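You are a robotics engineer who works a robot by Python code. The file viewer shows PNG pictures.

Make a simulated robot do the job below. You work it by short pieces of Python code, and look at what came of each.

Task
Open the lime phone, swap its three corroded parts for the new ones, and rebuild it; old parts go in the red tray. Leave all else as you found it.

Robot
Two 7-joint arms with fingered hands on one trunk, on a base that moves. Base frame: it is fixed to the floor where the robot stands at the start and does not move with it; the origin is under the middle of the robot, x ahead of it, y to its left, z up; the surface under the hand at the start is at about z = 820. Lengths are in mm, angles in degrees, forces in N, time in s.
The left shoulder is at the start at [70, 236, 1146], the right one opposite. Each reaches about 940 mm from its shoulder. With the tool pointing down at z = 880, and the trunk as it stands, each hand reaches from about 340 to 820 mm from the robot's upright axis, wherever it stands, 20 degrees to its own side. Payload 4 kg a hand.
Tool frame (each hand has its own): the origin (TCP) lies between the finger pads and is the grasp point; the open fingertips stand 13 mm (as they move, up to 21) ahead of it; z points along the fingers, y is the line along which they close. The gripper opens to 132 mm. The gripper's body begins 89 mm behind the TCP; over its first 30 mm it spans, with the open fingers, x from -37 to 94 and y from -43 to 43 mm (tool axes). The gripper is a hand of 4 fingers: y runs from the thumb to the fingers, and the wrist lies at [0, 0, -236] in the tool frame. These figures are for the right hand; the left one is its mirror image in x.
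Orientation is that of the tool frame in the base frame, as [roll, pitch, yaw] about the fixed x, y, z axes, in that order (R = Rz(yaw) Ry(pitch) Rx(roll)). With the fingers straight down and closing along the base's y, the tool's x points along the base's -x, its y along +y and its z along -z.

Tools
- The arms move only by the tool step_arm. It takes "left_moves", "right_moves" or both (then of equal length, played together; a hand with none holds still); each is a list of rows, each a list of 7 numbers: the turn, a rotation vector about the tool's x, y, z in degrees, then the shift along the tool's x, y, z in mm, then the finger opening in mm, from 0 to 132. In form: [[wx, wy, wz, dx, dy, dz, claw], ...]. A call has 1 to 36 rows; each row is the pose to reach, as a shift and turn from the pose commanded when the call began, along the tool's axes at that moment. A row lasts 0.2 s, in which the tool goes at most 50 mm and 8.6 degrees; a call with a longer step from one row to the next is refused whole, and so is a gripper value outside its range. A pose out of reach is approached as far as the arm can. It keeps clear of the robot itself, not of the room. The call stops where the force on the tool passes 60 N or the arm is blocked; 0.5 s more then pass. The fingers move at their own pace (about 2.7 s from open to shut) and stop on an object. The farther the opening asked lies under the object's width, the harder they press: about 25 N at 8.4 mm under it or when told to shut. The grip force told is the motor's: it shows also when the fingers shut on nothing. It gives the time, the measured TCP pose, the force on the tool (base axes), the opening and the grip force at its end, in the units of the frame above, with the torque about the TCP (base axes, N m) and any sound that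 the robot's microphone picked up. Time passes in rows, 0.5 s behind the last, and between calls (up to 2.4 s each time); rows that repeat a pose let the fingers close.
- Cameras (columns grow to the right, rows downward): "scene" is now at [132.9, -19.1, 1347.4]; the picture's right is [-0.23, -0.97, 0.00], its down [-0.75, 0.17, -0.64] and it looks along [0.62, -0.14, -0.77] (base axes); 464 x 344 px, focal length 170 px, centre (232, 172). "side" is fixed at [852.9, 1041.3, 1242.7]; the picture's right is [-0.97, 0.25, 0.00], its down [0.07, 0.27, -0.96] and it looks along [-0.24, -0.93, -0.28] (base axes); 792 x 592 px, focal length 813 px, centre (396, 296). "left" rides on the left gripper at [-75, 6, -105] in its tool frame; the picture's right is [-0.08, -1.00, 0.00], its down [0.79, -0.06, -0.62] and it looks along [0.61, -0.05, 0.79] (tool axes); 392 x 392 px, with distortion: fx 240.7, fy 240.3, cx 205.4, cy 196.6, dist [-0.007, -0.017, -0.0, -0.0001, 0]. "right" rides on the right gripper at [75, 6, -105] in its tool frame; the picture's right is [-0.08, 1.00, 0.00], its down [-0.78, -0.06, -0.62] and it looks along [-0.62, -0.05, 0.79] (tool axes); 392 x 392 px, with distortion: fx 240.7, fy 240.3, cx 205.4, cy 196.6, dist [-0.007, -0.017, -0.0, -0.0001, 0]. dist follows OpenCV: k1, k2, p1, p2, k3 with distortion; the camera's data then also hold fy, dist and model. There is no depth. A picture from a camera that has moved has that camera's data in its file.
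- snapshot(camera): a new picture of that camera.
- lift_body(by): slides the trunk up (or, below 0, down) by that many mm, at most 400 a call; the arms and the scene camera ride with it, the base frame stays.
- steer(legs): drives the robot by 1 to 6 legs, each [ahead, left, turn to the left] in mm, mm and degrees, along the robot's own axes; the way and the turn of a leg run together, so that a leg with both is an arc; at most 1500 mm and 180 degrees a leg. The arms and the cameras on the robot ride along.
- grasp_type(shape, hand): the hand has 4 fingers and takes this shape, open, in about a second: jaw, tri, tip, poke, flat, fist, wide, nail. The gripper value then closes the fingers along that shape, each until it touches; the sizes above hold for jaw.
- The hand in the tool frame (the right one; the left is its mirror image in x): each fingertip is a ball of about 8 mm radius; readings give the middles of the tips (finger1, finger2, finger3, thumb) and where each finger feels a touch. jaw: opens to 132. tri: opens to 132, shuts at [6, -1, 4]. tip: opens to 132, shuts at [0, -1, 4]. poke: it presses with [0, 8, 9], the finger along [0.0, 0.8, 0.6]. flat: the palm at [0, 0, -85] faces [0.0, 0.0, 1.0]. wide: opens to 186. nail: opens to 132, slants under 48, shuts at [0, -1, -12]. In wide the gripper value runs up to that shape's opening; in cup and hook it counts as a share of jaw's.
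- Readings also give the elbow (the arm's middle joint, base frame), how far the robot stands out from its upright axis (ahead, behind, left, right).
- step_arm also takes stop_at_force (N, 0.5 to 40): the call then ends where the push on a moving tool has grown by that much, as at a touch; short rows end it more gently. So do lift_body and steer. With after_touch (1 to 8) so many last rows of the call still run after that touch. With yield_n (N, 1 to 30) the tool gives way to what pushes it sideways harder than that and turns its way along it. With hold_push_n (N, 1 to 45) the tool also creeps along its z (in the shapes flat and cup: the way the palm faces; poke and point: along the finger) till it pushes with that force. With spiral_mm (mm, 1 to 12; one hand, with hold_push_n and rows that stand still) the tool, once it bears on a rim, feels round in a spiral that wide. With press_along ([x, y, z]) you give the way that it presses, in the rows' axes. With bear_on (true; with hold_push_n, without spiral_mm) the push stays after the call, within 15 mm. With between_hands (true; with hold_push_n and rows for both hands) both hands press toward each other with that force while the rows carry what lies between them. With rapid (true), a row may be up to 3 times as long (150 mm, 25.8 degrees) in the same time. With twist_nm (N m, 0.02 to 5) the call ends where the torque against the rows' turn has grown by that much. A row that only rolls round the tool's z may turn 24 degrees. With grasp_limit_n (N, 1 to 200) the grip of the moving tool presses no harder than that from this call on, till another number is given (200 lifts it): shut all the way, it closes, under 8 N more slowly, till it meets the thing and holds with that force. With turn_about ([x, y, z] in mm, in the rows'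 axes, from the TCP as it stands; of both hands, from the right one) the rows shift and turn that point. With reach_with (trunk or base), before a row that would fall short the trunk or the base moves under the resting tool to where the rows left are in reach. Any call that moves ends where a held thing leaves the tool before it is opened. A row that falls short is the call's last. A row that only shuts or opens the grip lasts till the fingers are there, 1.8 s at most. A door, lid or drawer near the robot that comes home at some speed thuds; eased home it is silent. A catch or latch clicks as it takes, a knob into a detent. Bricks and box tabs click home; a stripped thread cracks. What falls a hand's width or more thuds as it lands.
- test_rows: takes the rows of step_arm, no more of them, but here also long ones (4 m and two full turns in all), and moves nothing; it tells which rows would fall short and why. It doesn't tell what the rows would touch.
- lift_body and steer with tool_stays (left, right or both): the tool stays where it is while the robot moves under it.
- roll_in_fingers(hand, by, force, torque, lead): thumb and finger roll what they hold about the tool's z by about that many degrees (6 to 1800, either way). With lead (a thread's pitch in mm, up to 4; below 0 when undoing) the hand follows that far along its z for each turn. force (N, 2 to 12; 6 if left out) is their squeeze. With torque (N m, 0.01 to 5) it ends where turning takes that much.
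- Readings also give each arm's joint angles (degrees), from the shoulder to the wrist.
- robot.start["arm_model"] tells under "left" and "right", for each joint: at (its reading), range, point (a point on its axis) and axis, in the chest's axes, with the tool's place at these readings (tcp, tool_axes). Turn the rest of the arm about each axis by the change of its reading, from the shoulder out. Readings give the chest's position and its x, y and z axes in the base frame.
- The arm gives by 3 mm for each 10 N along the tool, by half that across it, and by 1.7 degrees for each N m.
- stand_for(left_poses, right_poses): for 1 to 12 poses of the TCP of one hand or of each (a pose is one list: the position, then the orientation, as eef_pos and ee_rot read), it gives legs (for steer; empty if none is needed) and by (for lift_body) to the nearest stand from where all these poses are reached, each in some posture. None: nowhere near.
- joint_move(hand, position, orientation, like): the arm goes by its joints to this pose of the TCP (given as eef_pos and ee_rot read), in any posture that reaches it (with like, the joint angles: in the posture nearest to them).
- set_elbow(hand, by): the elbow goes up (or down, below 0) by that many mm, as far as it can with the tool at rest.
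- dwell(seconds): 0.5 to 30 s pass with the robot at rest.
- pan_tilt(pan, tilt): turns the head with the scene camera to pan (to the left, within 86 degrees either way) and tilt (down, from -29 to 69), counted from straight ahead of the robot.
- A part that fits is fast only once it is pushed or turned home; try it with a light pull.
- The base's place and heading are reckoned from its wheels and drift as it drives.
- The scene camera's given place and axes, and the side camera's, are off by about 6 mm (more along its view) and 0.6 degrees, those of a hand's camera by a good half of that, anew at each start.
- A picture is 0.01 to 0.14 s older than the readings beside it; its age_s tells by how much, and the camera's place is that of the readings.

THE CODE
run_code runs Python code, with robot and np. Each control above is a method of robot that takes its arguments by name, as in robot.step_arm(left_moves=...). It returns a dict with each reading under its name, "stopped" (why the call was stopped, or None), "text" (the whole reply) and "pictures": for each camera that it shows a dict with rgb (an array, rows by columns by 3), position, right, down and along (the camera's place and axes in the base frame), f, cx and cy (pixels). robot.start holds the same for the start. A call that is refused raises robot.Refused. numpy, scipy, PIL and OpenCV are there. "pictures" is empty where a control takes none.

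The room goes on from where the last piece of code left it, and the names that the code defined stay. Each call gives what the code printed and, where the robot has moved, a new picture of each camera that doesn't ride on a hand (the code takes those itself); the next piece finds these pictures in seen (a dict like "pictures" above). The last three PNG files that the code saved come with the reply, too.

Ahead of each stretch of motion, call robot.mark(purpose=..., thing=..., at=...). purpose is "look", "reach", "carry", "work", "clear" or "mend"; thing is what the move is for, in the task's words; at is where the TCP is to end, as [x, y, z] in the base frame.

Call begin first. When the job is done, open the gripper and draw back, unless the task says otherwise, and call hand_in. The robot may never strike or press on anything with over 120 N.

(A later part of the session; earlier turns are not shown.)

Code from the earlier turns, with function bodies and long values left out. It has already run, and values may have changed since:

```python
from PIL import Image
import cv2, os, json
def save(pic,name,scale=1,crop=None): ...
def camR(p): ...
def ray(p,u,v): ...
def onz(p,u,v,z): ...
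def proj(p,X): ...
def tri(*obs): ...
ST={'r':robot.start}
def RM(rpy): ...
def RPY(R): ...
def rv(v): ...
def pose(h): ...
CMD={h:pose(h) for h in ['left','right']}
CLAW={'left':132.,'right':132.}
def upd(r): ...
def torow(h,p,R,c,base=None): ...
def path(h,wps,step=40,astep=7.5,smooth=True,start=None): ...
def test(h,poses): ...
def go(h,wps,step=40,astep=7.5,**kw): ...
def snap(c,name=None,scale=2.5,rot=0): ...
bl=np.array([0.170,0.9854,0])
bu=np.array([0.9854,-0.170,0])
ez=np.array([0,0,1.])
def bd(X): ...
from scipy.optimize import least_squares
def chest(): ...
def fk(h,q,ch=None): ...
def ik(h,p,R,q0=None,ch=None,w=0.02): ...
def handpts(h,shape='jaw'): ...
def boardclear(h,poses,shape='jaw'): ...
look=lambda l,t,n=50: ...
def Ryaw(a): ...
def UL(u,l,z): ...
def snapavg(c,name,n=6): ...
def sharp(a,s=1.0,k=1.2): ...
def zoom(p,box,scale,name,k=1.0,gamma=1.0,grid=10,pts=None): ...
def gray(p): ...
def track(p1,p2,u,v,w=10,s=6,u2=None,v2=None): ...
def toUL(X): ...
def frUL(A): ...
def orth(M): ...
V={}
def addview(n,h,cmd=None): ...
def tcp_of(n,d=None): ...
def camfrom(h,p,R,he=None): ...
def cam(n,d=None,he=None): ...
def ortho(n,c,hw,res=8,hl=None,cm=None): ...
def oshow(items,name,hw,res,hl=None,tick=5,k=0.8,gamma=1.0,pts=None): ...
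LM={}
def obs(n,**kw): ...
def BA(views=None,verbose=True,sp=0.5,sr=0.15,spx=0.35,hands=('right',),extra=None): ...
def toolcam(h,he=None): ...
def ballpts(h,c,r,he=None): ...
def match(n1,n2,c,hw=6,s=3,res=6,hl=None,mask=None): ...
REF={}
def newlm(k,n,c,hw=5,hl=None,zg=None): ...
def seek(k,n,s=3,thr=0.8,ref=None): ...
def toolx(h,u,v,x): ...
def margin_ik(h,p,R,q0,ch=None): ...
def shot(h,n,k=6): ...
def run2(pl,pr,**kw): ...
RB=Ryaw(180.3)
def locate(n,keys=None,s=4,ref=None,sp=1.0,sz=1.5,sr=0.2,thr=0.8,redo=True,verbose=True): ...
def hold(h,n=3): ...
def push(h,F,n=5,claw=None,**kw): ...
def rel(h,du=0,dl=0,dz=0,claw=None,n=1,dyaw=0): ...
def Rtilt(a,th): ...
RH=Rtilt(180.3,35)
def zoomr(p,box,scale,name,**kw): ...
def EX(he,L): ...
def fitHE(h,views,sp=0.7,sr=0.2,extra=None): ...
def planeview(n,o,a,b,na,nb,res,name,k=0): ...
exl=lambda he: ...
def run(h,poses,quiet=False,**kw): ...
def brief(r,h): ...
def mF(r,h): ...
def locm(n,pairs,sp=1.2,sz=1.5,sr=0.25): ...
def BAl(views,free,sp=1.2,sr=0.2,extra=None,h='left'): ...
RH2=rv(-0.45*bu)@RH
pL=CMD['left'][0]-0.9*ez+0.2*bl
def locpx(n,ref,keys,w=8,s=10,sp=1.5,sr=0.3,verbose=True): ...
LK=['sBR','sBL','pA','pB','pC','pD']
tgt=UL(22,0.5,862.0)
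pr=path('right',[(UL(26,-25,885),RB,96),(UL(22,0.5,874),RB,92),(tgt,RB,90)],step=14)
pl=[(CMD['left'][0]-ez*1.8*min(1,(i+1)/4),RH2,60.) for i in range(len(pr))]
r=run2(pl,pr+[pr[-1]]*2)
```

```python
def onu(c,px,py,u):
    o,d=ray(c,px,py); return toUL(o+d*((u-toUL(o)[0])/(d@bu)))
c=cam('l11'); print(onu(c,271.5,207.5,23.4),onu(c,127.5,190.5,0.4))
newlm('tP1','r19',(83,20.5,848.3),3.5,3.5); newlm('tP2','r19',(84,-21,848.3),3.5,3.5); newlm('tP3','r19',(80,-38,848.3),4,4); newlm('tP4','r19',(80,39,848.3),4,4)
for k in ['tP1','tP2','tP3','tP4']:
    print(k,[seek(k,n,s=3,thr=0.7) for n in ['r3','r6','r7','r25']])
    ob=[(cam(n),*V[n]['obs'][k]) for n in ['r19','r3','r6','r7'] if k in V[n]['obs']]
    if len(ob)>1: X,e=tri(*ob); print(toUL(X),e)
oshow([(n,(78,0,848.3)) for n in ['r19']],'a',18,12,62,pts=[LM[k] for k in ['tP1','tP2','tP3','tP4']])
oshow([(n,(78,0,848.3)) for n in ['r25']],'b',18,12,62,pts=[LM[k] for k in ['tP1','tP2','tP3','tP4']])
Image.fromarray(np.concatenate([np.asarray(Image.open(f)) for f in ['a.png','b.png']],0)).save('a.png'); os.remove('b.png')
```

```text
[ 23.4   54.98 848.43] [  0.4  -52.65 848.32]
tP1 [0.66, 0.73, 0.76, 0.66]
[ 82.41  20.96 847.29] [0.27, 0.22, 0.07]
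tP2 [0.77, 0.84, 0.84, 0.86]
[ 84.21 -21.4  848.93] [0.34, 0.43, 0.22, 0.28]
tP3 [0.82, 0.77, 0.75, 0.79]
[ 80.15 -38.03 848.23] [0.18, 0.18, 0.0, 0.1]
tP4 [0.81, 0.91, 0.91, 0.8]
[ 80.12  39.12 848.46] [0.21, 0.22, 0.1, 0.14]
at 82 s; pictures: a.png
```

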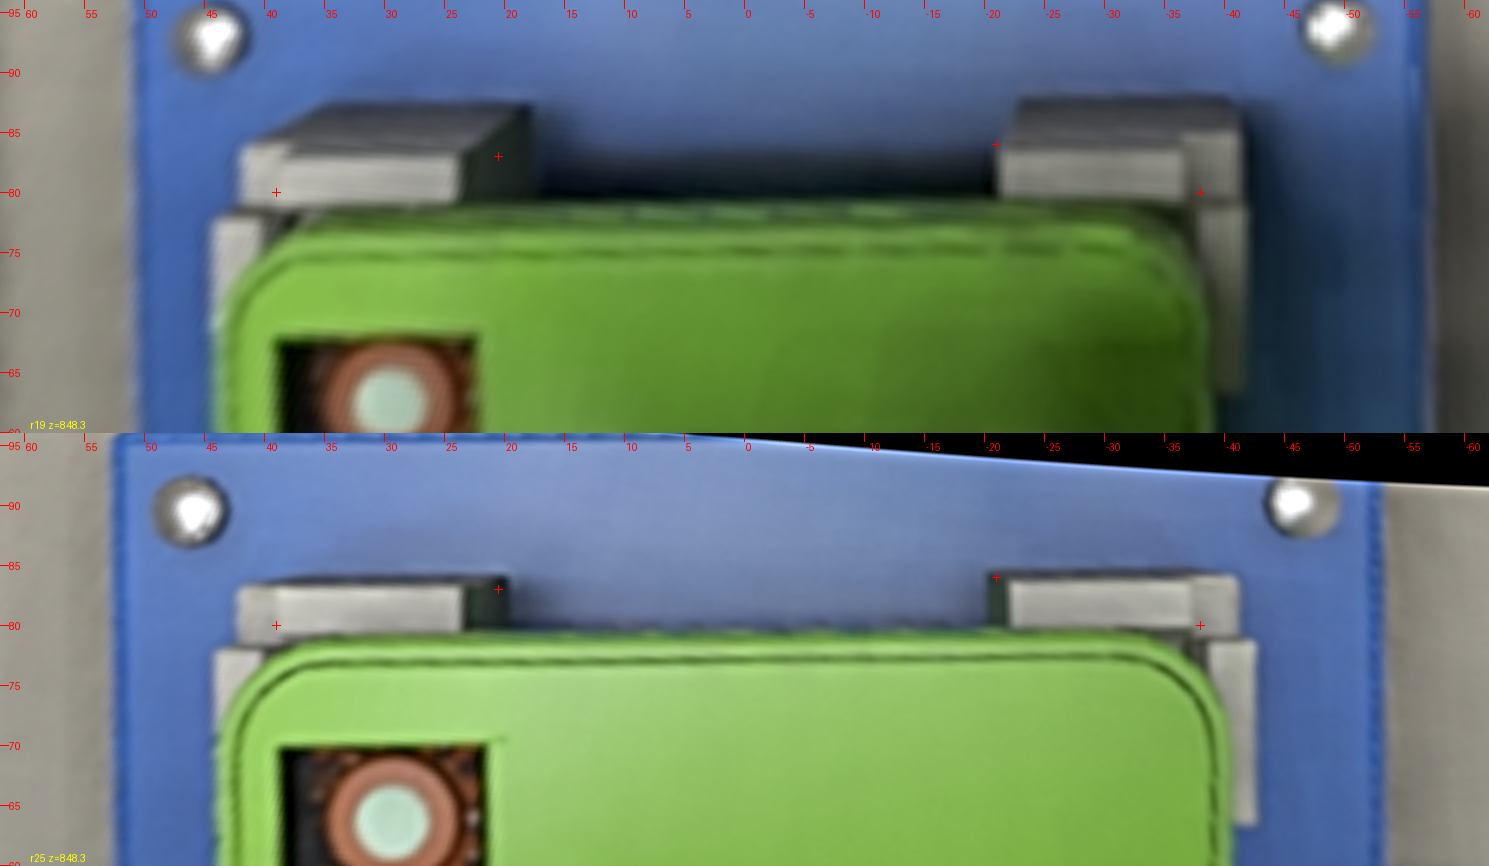

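```python
robot.mark(purpose='work',thing='back cover',at=list(map(float,UL(22,0.5,868))))
pr=rel('right',dz=-1.3,du=-1,claw=84)+rel('right',dz=-1.3,du=-1,claw=60)*4
pl=rel('left',dz=1.6,n=3)+rel('left',dz=1.6)*2
r=run2(pl,pr,grasp_limit_n=12); print(r['right_fingertips'],r['left_fingertips'])
shot('right','r26'); zoom('r26',(60,90,392,310),4,'a',grid=20,gamma=0.7)
shot('left','l12'); V['l12']['d']=V['l11']['d'].copy(); locpx('l12','l9',LK); zoomr('l12',(70,90,350,250),6,'b',grid=0,k=0,gamma=0.7)
```

```text
left t 84.0 stop stopped in row 3 (left hand): the held thing left the tool; the commanded pose is now the measured one UL [-44.2  -1.1 854.9] cmd [-44.2  -1.1 854.9] rot [179.5, -34.9, -9.2] F [0.2, 0.0, 0.1] w 60.7 g 0.0
    right_touch: [-, -, -, [-0.1, -31.4, 5.4]] | stopped in row 3 (left hand): the held thing left the tool; the commanded pose is now the measured one
right t 84.0 stop stopped in row 3 (left hand): the held thing left the tool; the commanded pose is now the measured one UL [ 20.8  -0.7 860.2] cmd [ 20.8  -0.7 860.2] rot [-180.0, 0.0, -9.5] F [-0.2, -0.4, -1.3] w 60.6 g 0.1
    right_touch: [-, -, -, [-0.1, -31.4, 5.4]] | stopped in row 3 (left hand): the held thing left the tool; the commanded pose is now the measured one
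[[23.0, 39.1, 5.3], [0.1, 37.0, 4.7], [-22.5, 39.1, 5.0], [0.3, -39.8, 3.8]] [[-22.7, 101.8, -12.1], [-0.5, 39.2, 4.1], [22.6, 101.7, -11.8], [-0.5, -40.8, 3.2]]
l12 UL [-42.18  -0.07 853.14] cmd [-44.25  -1.14 854.9 ] drot [0.27 0.03 0.27] {'sBR': 0.4, 'sBL': 0.3, 'pB': 11.5, 'pC': 0.5, 'pD': 0.4}
at 84 s; pictures: scene, side, a.png, b.png
```

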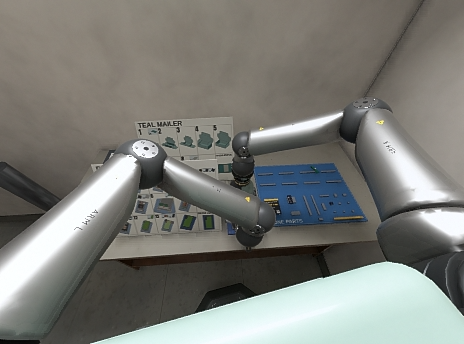

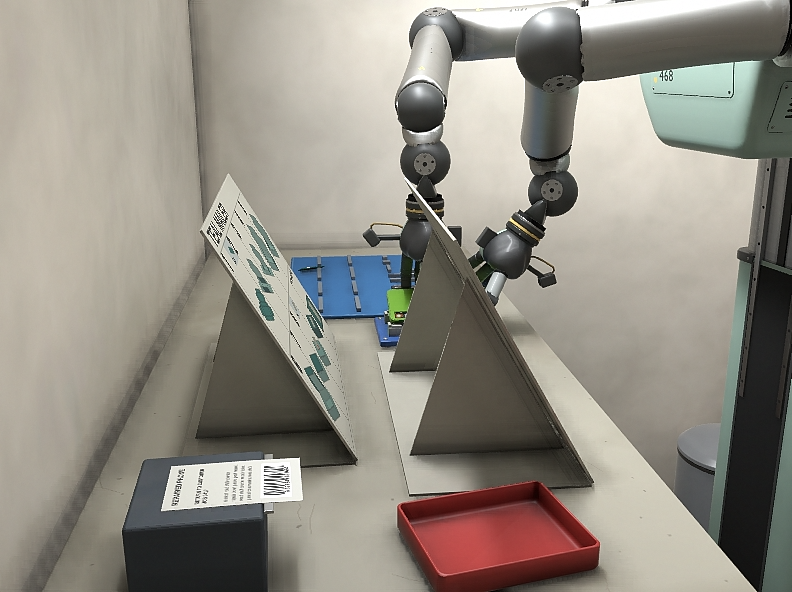

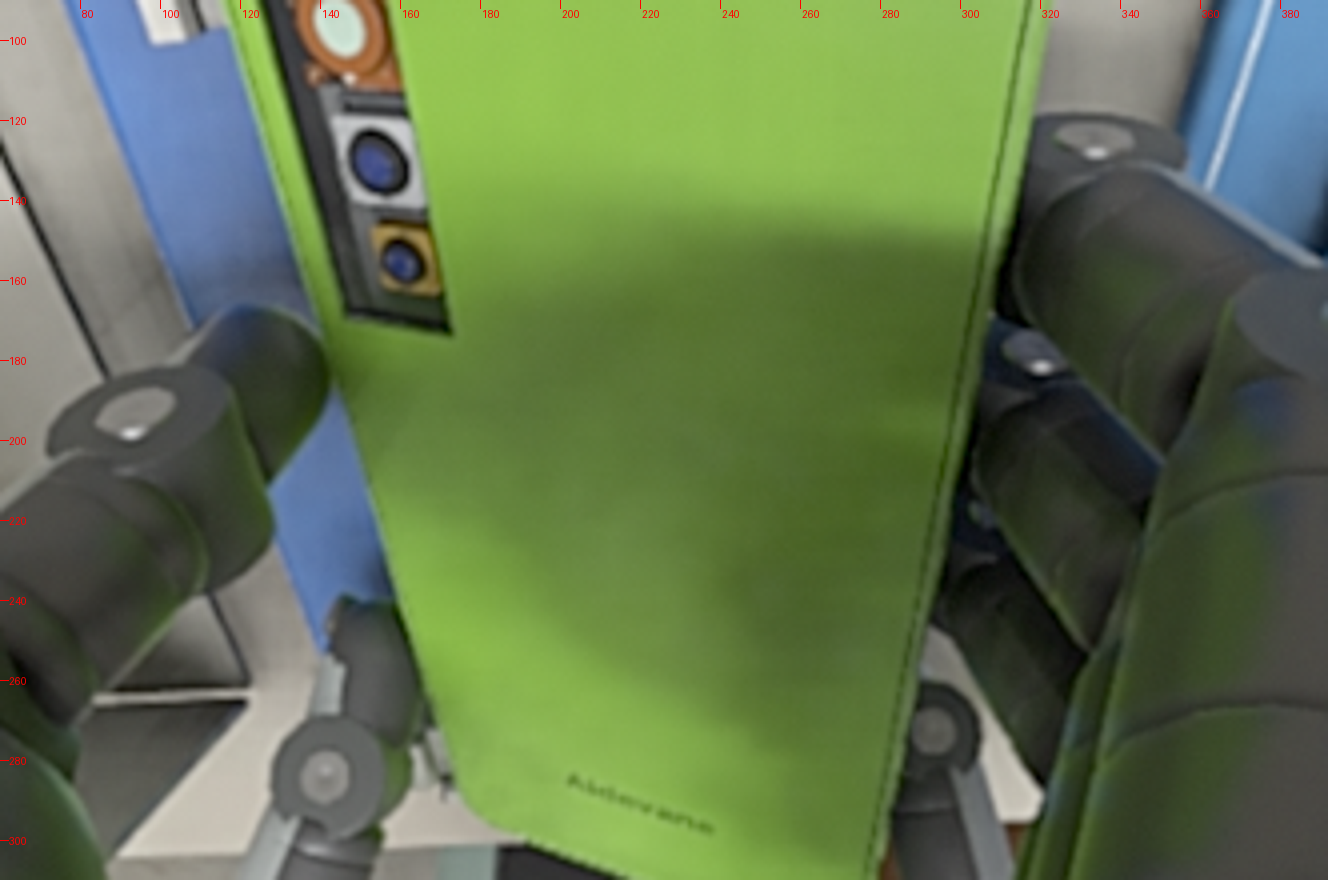

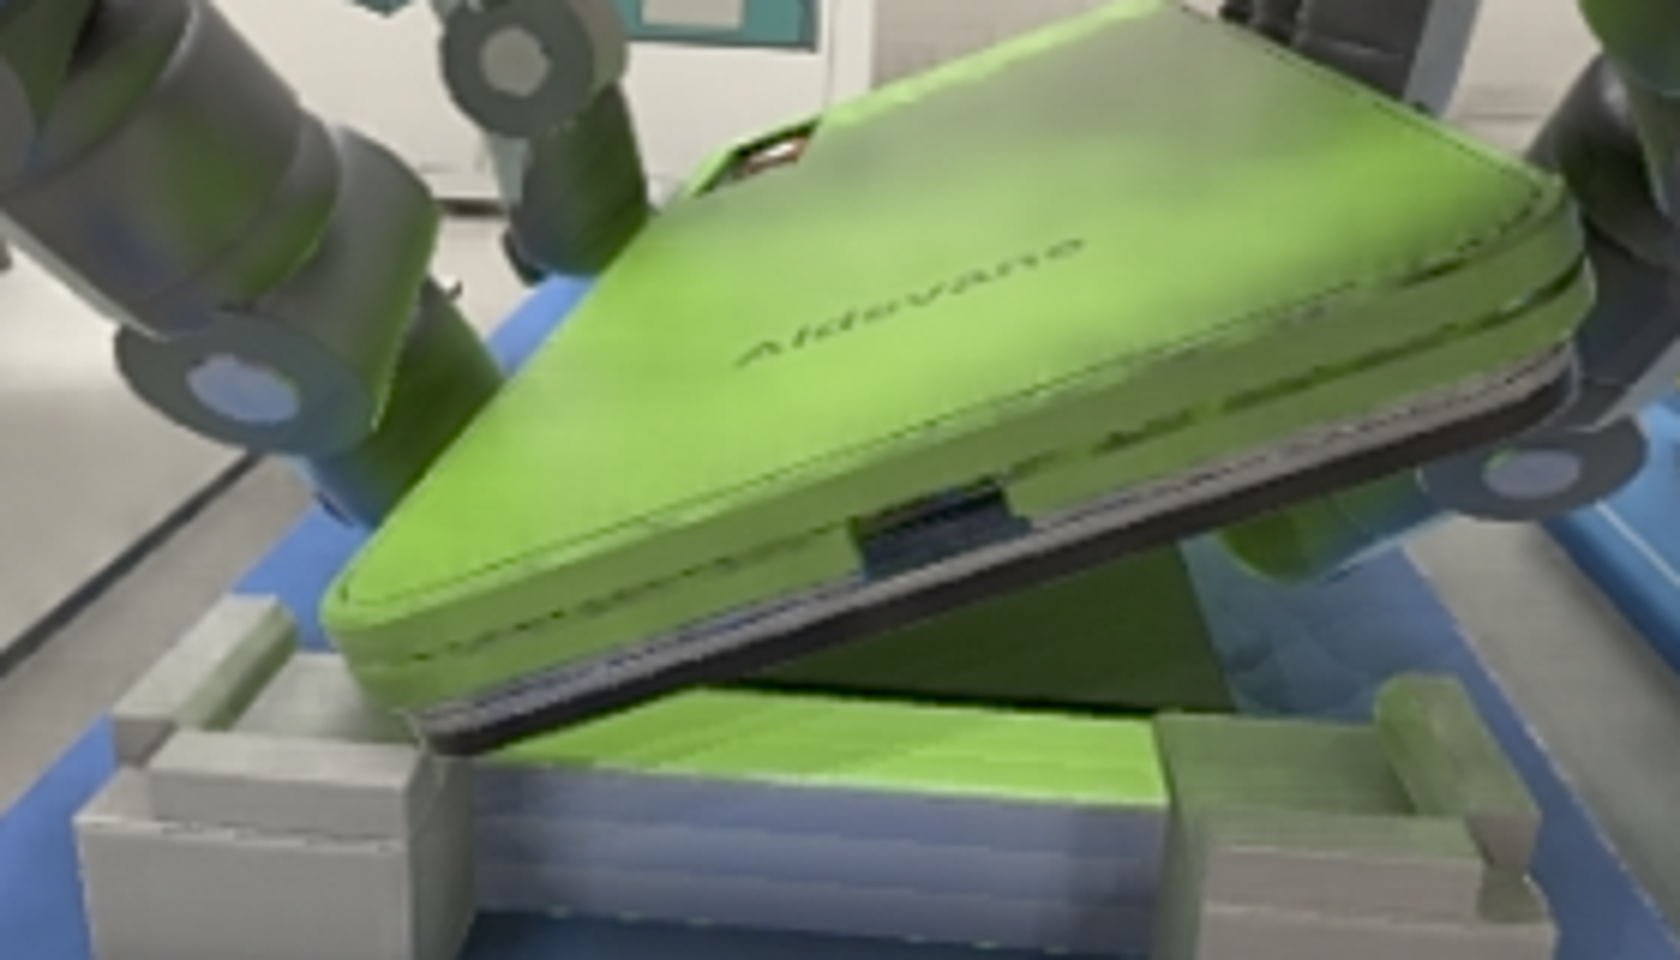

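```python
shot('right','r27'); V['r27']['d'][:]=0; zoom('r27',(0,0,392,392),3,'a',grid=20,gamma=0.8)
shot('left','l13'); V['l13']['d']=V['l12']['d'].copy(); zoomr('l13',(0,0,392,330),4,'b',grid=0,k=0,gamma=0.8)
s=robot.snapshot(camera='side')['pictures']['side']; zoom(s,(360,255,450,355),10,'c',k=0)
print(ST['r']['text'])
```

```text
t: 84.0
left_eef_pos: [421.2, -129.1, 854.9]
left_ee_rot: [179.5, -34.9, -9.2]
left_contact_force: [0.2, 0.0, 0.1]
left_moment: [-0.01, 0.05, -0.01]
left_width: 60.7
left_gripper_force: 0.0
left_shape: tip
left_fingertips: [[-22.7, 101.8, -12.1], [-0.5, 39.2, 4.1], [22.6, 101.7, -11.8], [-0.5, -40.8, 3.2]]
left_joint angles: [85.2, -18.1, -120.2, 99.5, -75.0, -42.4, 113.0]
left_elbow: [389.7, 102.3, 1256.9]
right_eef_pos: [485.4, -139.7, 860.2]
right_ee_rot: [-180.0, 0.0, -9.5]
right_contact_force: [-0.2, -0.4, -1.3]
right_moment: [0.03, -0.03, 0.02]
right_width: 60.6
right_gripper_force: 0.1
right_shape: jaw
right_fingertips: [[23.0, 39.1, 5.3], [0.1, 37.0, 4.7], [-22.5, 39.1, 5.0], [0.3, -39.8, 3.8]]
right_touch: [-, -, -, [-0.1, -31.4, 5.4]]
right_joint angles: [89.3, 29.2, -112.3, 101.9, -67.9, -5.4, -98.7]
right_elbow: [386.2, -380.3, 1284.0]
left joints allow a turn about the tool's z of: [290.0, -60.0]
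right joints allow a turn about the tool's z of: [270.0, -80.0]
trunk travel left (down, up): [-780.0, 160.0]
robot x, y, heading: [-0.9, -0.1, -0.1]
stands out: [586.0, 288.0, 306.0, 457.0]
chest position: [4.9, -1.5, 1301.3]
chest axes: [[1.0, 0.0001, -0.0037], [-0.0001, 1.0, 0.0013], [0.0037, -0.0013, 1.0]]
head pan, tilt: [-13.0, 50.2]
stopped in row 3 (left hand): the held thing left the tool; the commanded pose is now the measured one
at 84 s; pictures: a.png, b.png, c.png
```

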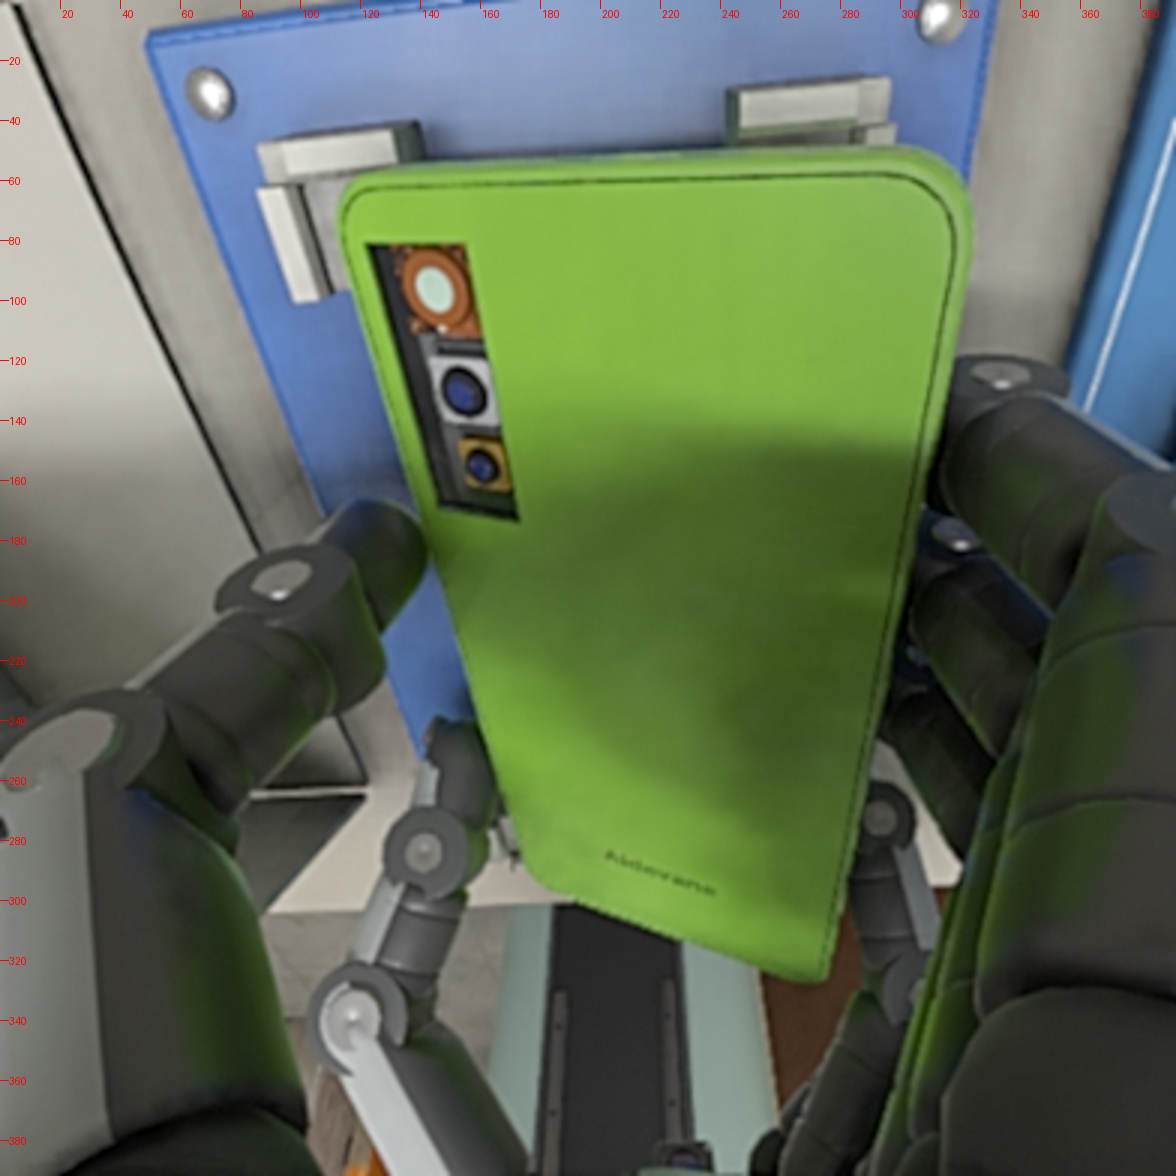

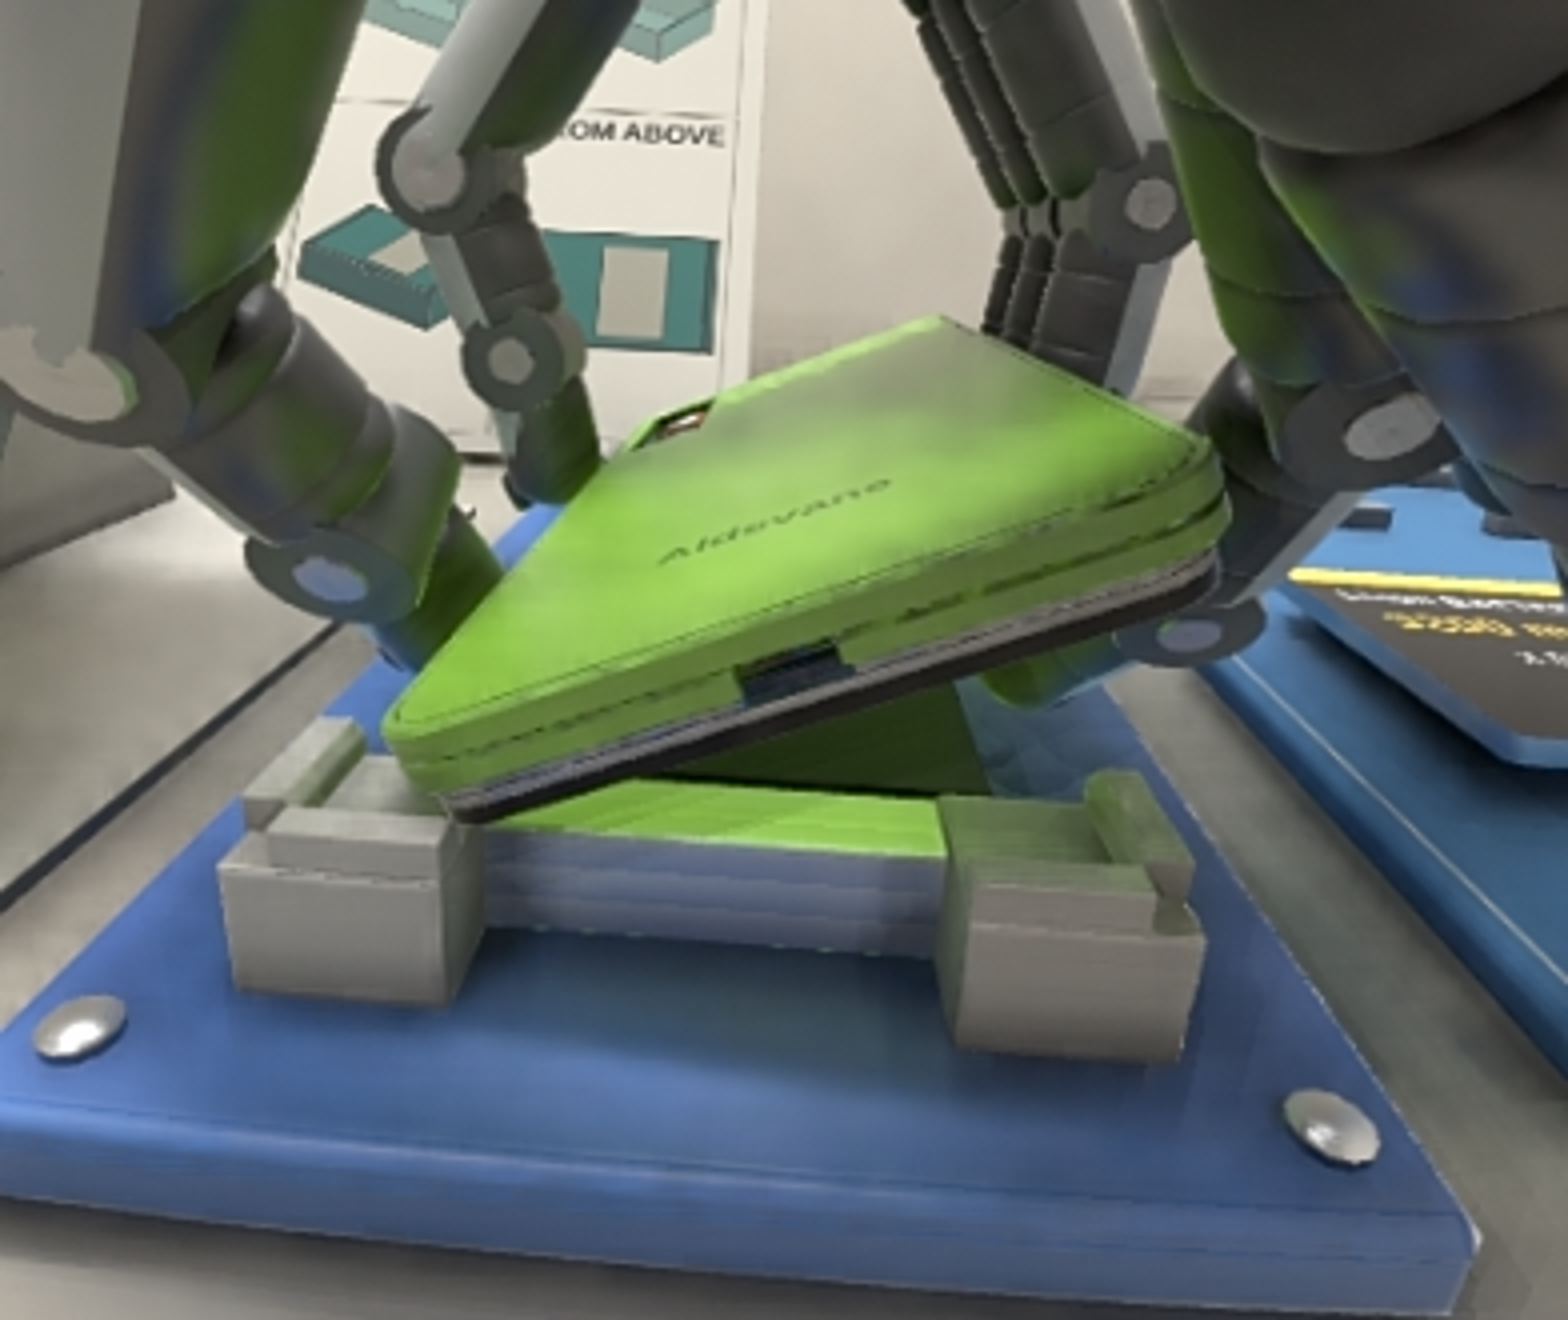

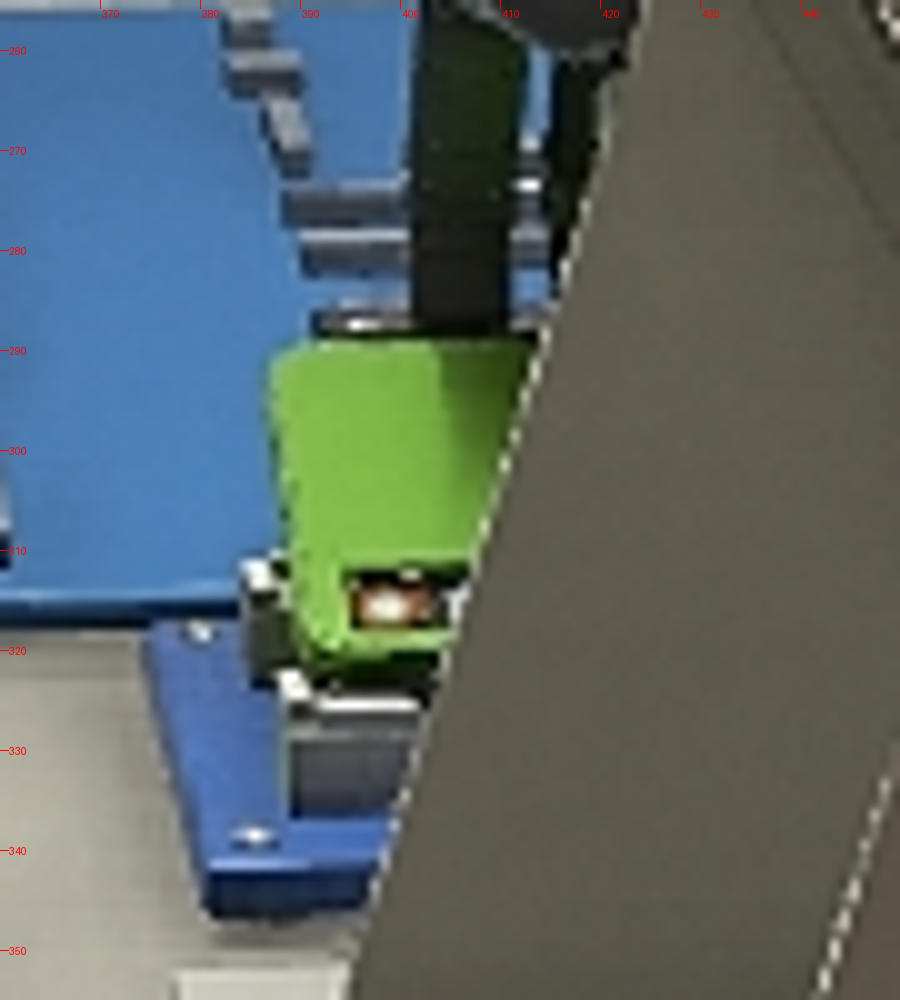

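```python
V['l13']['d']=V['l11']['d'].copy(); V['l13']['obs']={}
locpx('l13','l9',['sBR','sBL','pA','pC','pD'],s=8,sp=2.5)
CMD['left']=(tcp_of('l13')[0],RH2); CLAW['left']=60
locate('r27',['sTL','tP2','tP4'],ref='r25',thr=0.7); CMD['right']=(tcp_of('r27')[0],RB); CLAW['right']=60
robot.mark(purpose='mend',thing='lime phone back into its jig',at=list(map(float,CMD['right'][0]+9*bl)))
r=run('left',[(CMD['left'][0],RH2,c) for c in (75.,90.,106.,106.)])
r=run('right',rel('right',dl=9,n=6)+rel('right',dl=9))
shot('left','l14'); V['l14']['d']=V['l13']['d']*np.r_[0,0,0,1,1,1]; zoomr('l14',(40,60,392,270),4,'b',grid=0,k=0,gamma=0.8)
shot('right','r28'); zoom('r28',(0,0,392,392),3,'a',grid=20,gamma=0.8)
```

```text
l13 UL [-42.08  -0.03 852.89] cmd [-44.25  -1.14 854.9 ] drot [0.18 0.18 0.12] {'sBR': 0.0, 'sBL': 0.2, 'pC': 0.2, 'pD': 0.5}
r27 UL [ 22.64   1.04 858.9 ] cmd [ 20.82  -0.67 860.2 ] drot [ 0.09 -0.16  0.11] res {'sTL': 0.5, 'tP2': 0.2, 'tP4': 0.7}
left t 86.5 stop None UL [-44.4  -1.4 855. ] cmd [-42.1  -0.  852.9] rot [179.5, -34.9, -9.2] F [0.6, 0.2, 0.0] w 105.5 g 0.1
    left_mean force: [-0.06, -0.11, 0.02] | right_mean force: [0.15, 0.13, -0.36] | right_touch: [-, [0.3, 41.9, -13.4], [-22.8, 42.5, -12.7], [-0.4, -31.7, 5.6]]
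right t 88.2 stop None UL [ 21.5   8.2 861. ] cmd [ 22.6  10.  858.9] rot [-180.0, 0.0, -9.5] F [0.3, 0.2, 0.4] w 60.1 g 0.0
    right_touch: [-, [0.7, 41.8, -12.8], [-22.8, 41.1, -12.7], [-0.5, -32.4, 5.6]]
at 88 s; pictures: scene, side, b.png, a.png
```

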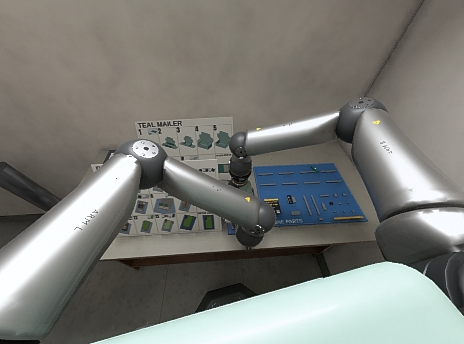

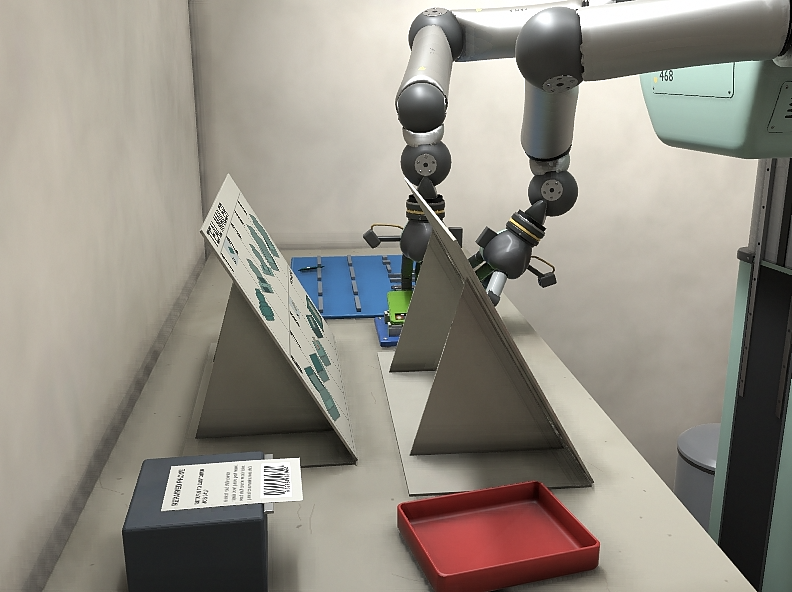

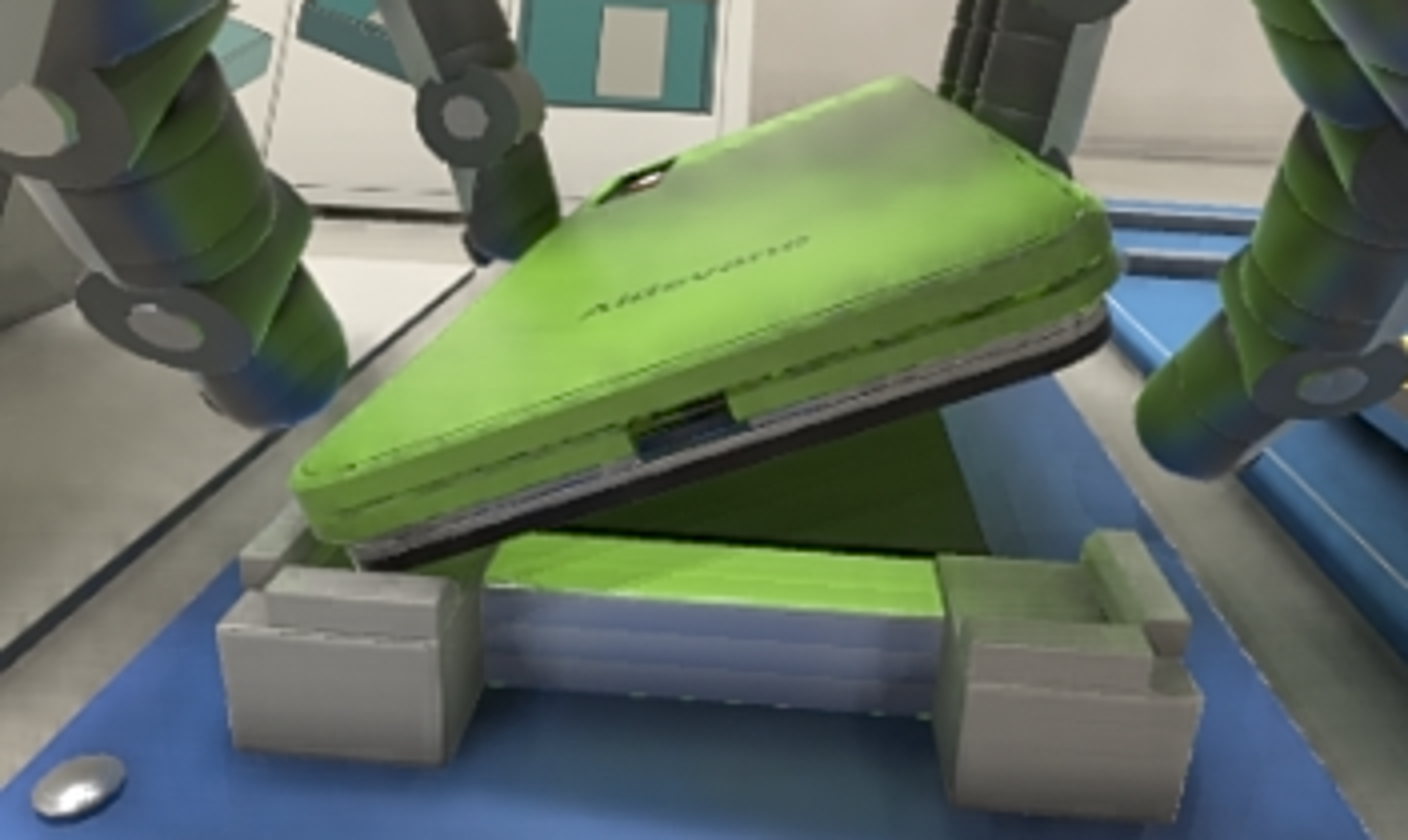

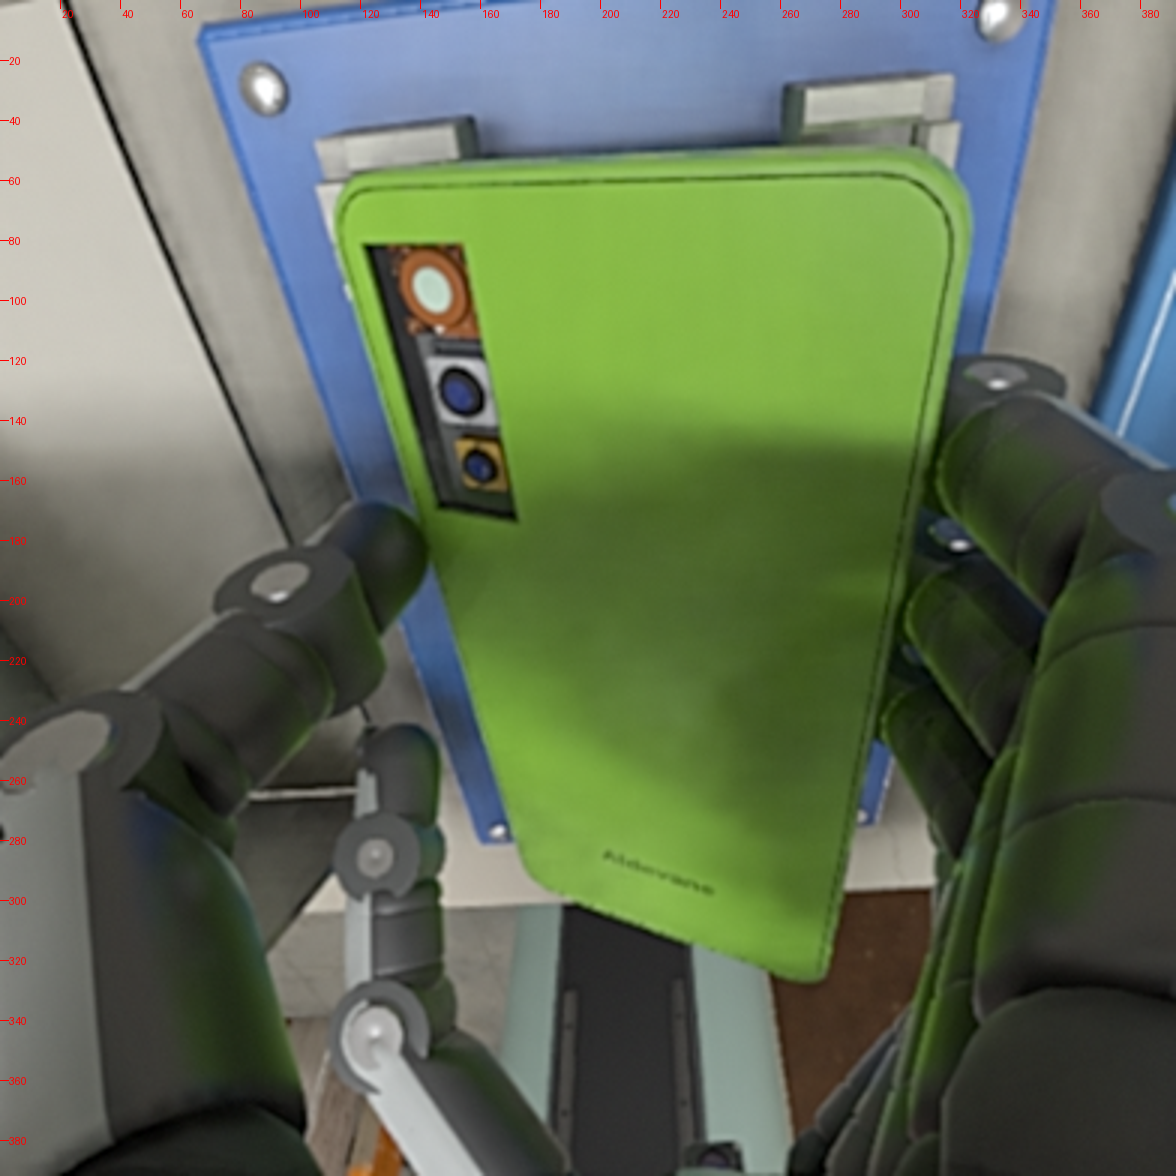

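```python
V['l14']['obs']={}; locpx('l14','l9',['sBR','sBL','pB','pC','pD'],s=6)
planeview('l14',(-84,0,855),(0,-1,0),(0,0,1),48,20,16,'a'); planeview('l9',(-84,0,855),(0,-1,0),(0,0,1),48,14,16,'b')
Image.fromarray(np.concatenate([np.asarray(Image.open(f)) for f in ['a.png','b.png']],0)).save('a.png'); os.remove('b.png')
```

```text
l14 UL [-42.37  -0.47 853.22] cmd [-42.08  -0.03 852.89] drot [0.3  0.26 0.03] {'sBR': 0.4, 'sBL': 0.3, 'pB': 5.6, 'pC': 0.1, 'pD': 0.3}
at 88 s; pictures: a.png
```

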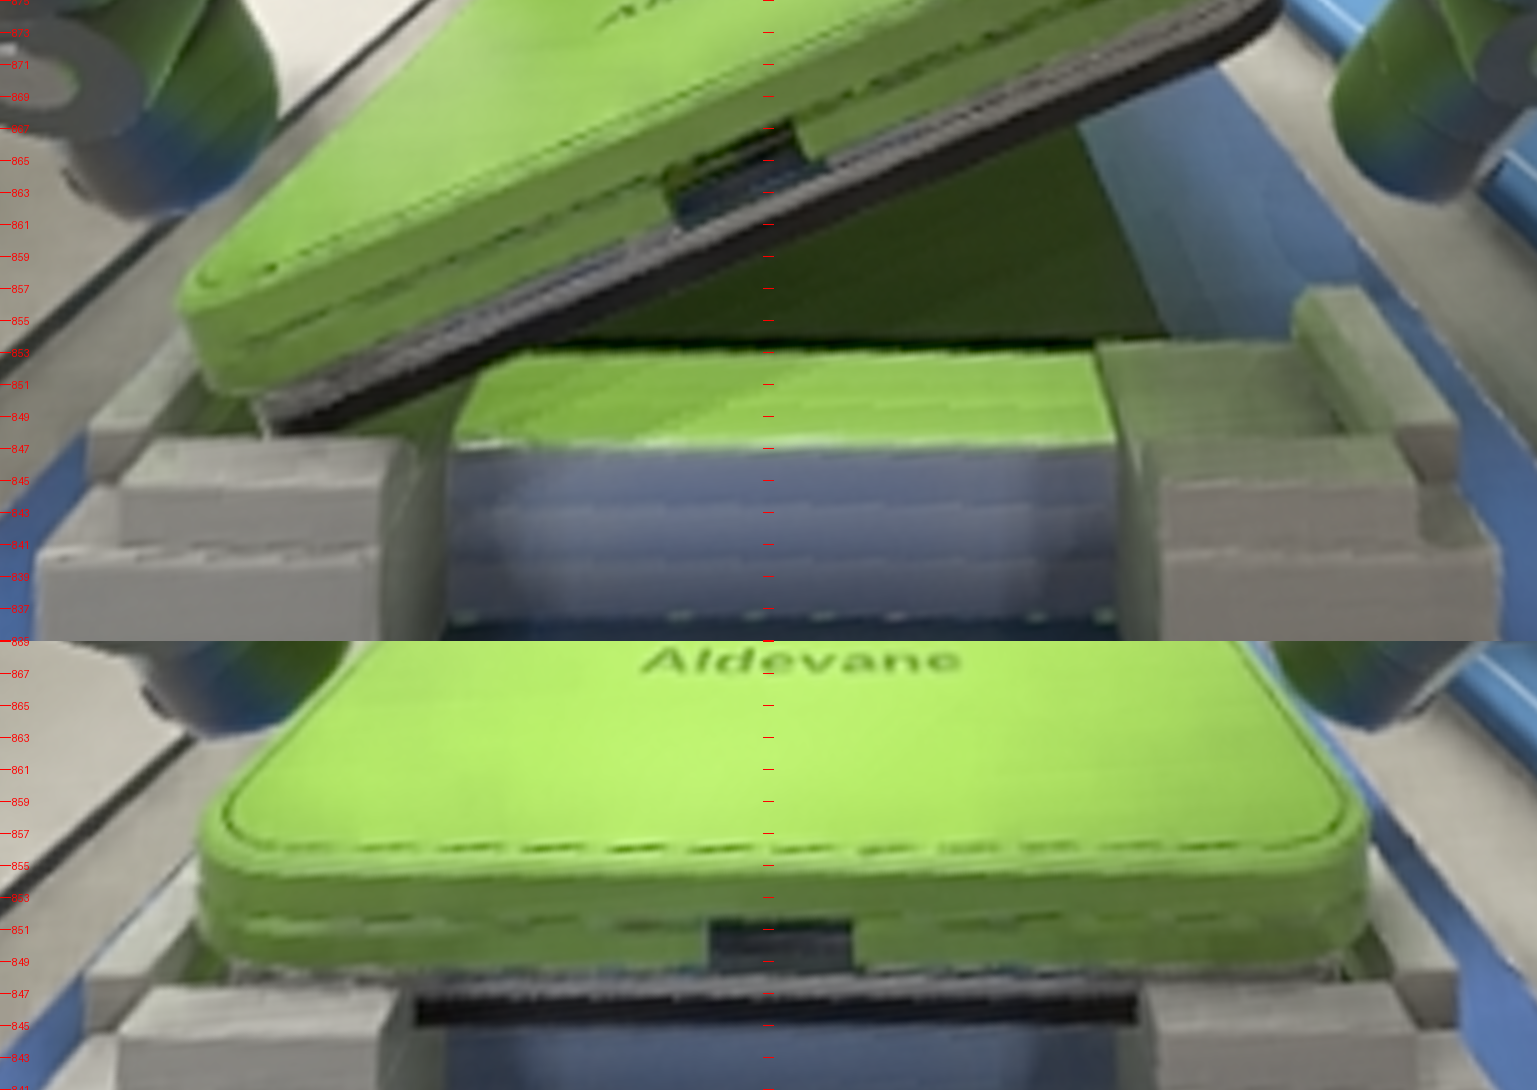

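```python
p0=CMD['right'][0].copy()
pr=[(p0+1.2*bl,RB,60.),(p0+2.3*bl,RB,60.)]
for i in range(1,10):
    w=60+4*i; pr.append((p0+(2.3-0.9*max(0,i-1))*bl-ez*min(6,i*1.0),RB,float(w)))
pr+=[pr[-1]]*2
r=run('right',pr)
shot('left','l15'); V['l15']['d']=V['l14']['d'].copy(); zoomr('l15',(40,60,392,270),4,'b',grid=0,k=0,gamma=0.8)
shot('right','r29'); zoom('r29',(0,0,392,392),3,'a',grid=20,gamma=0.8)
```

```text
right t 91.9 stop None UL [ 20.6   2.8 855.6] cmd [ 22.6   5.1 852.9] rot [179.9, 0.0, -9.5] F [-1.1, -0.1, 0.3] w 95.1 g 0.0
    left_mean force: [0.26, -0.12, 0.23] | right_mean force: [0.0, 0.19, -0.11]
at 92 s; pictures: scene, side, b.png, a.png
```

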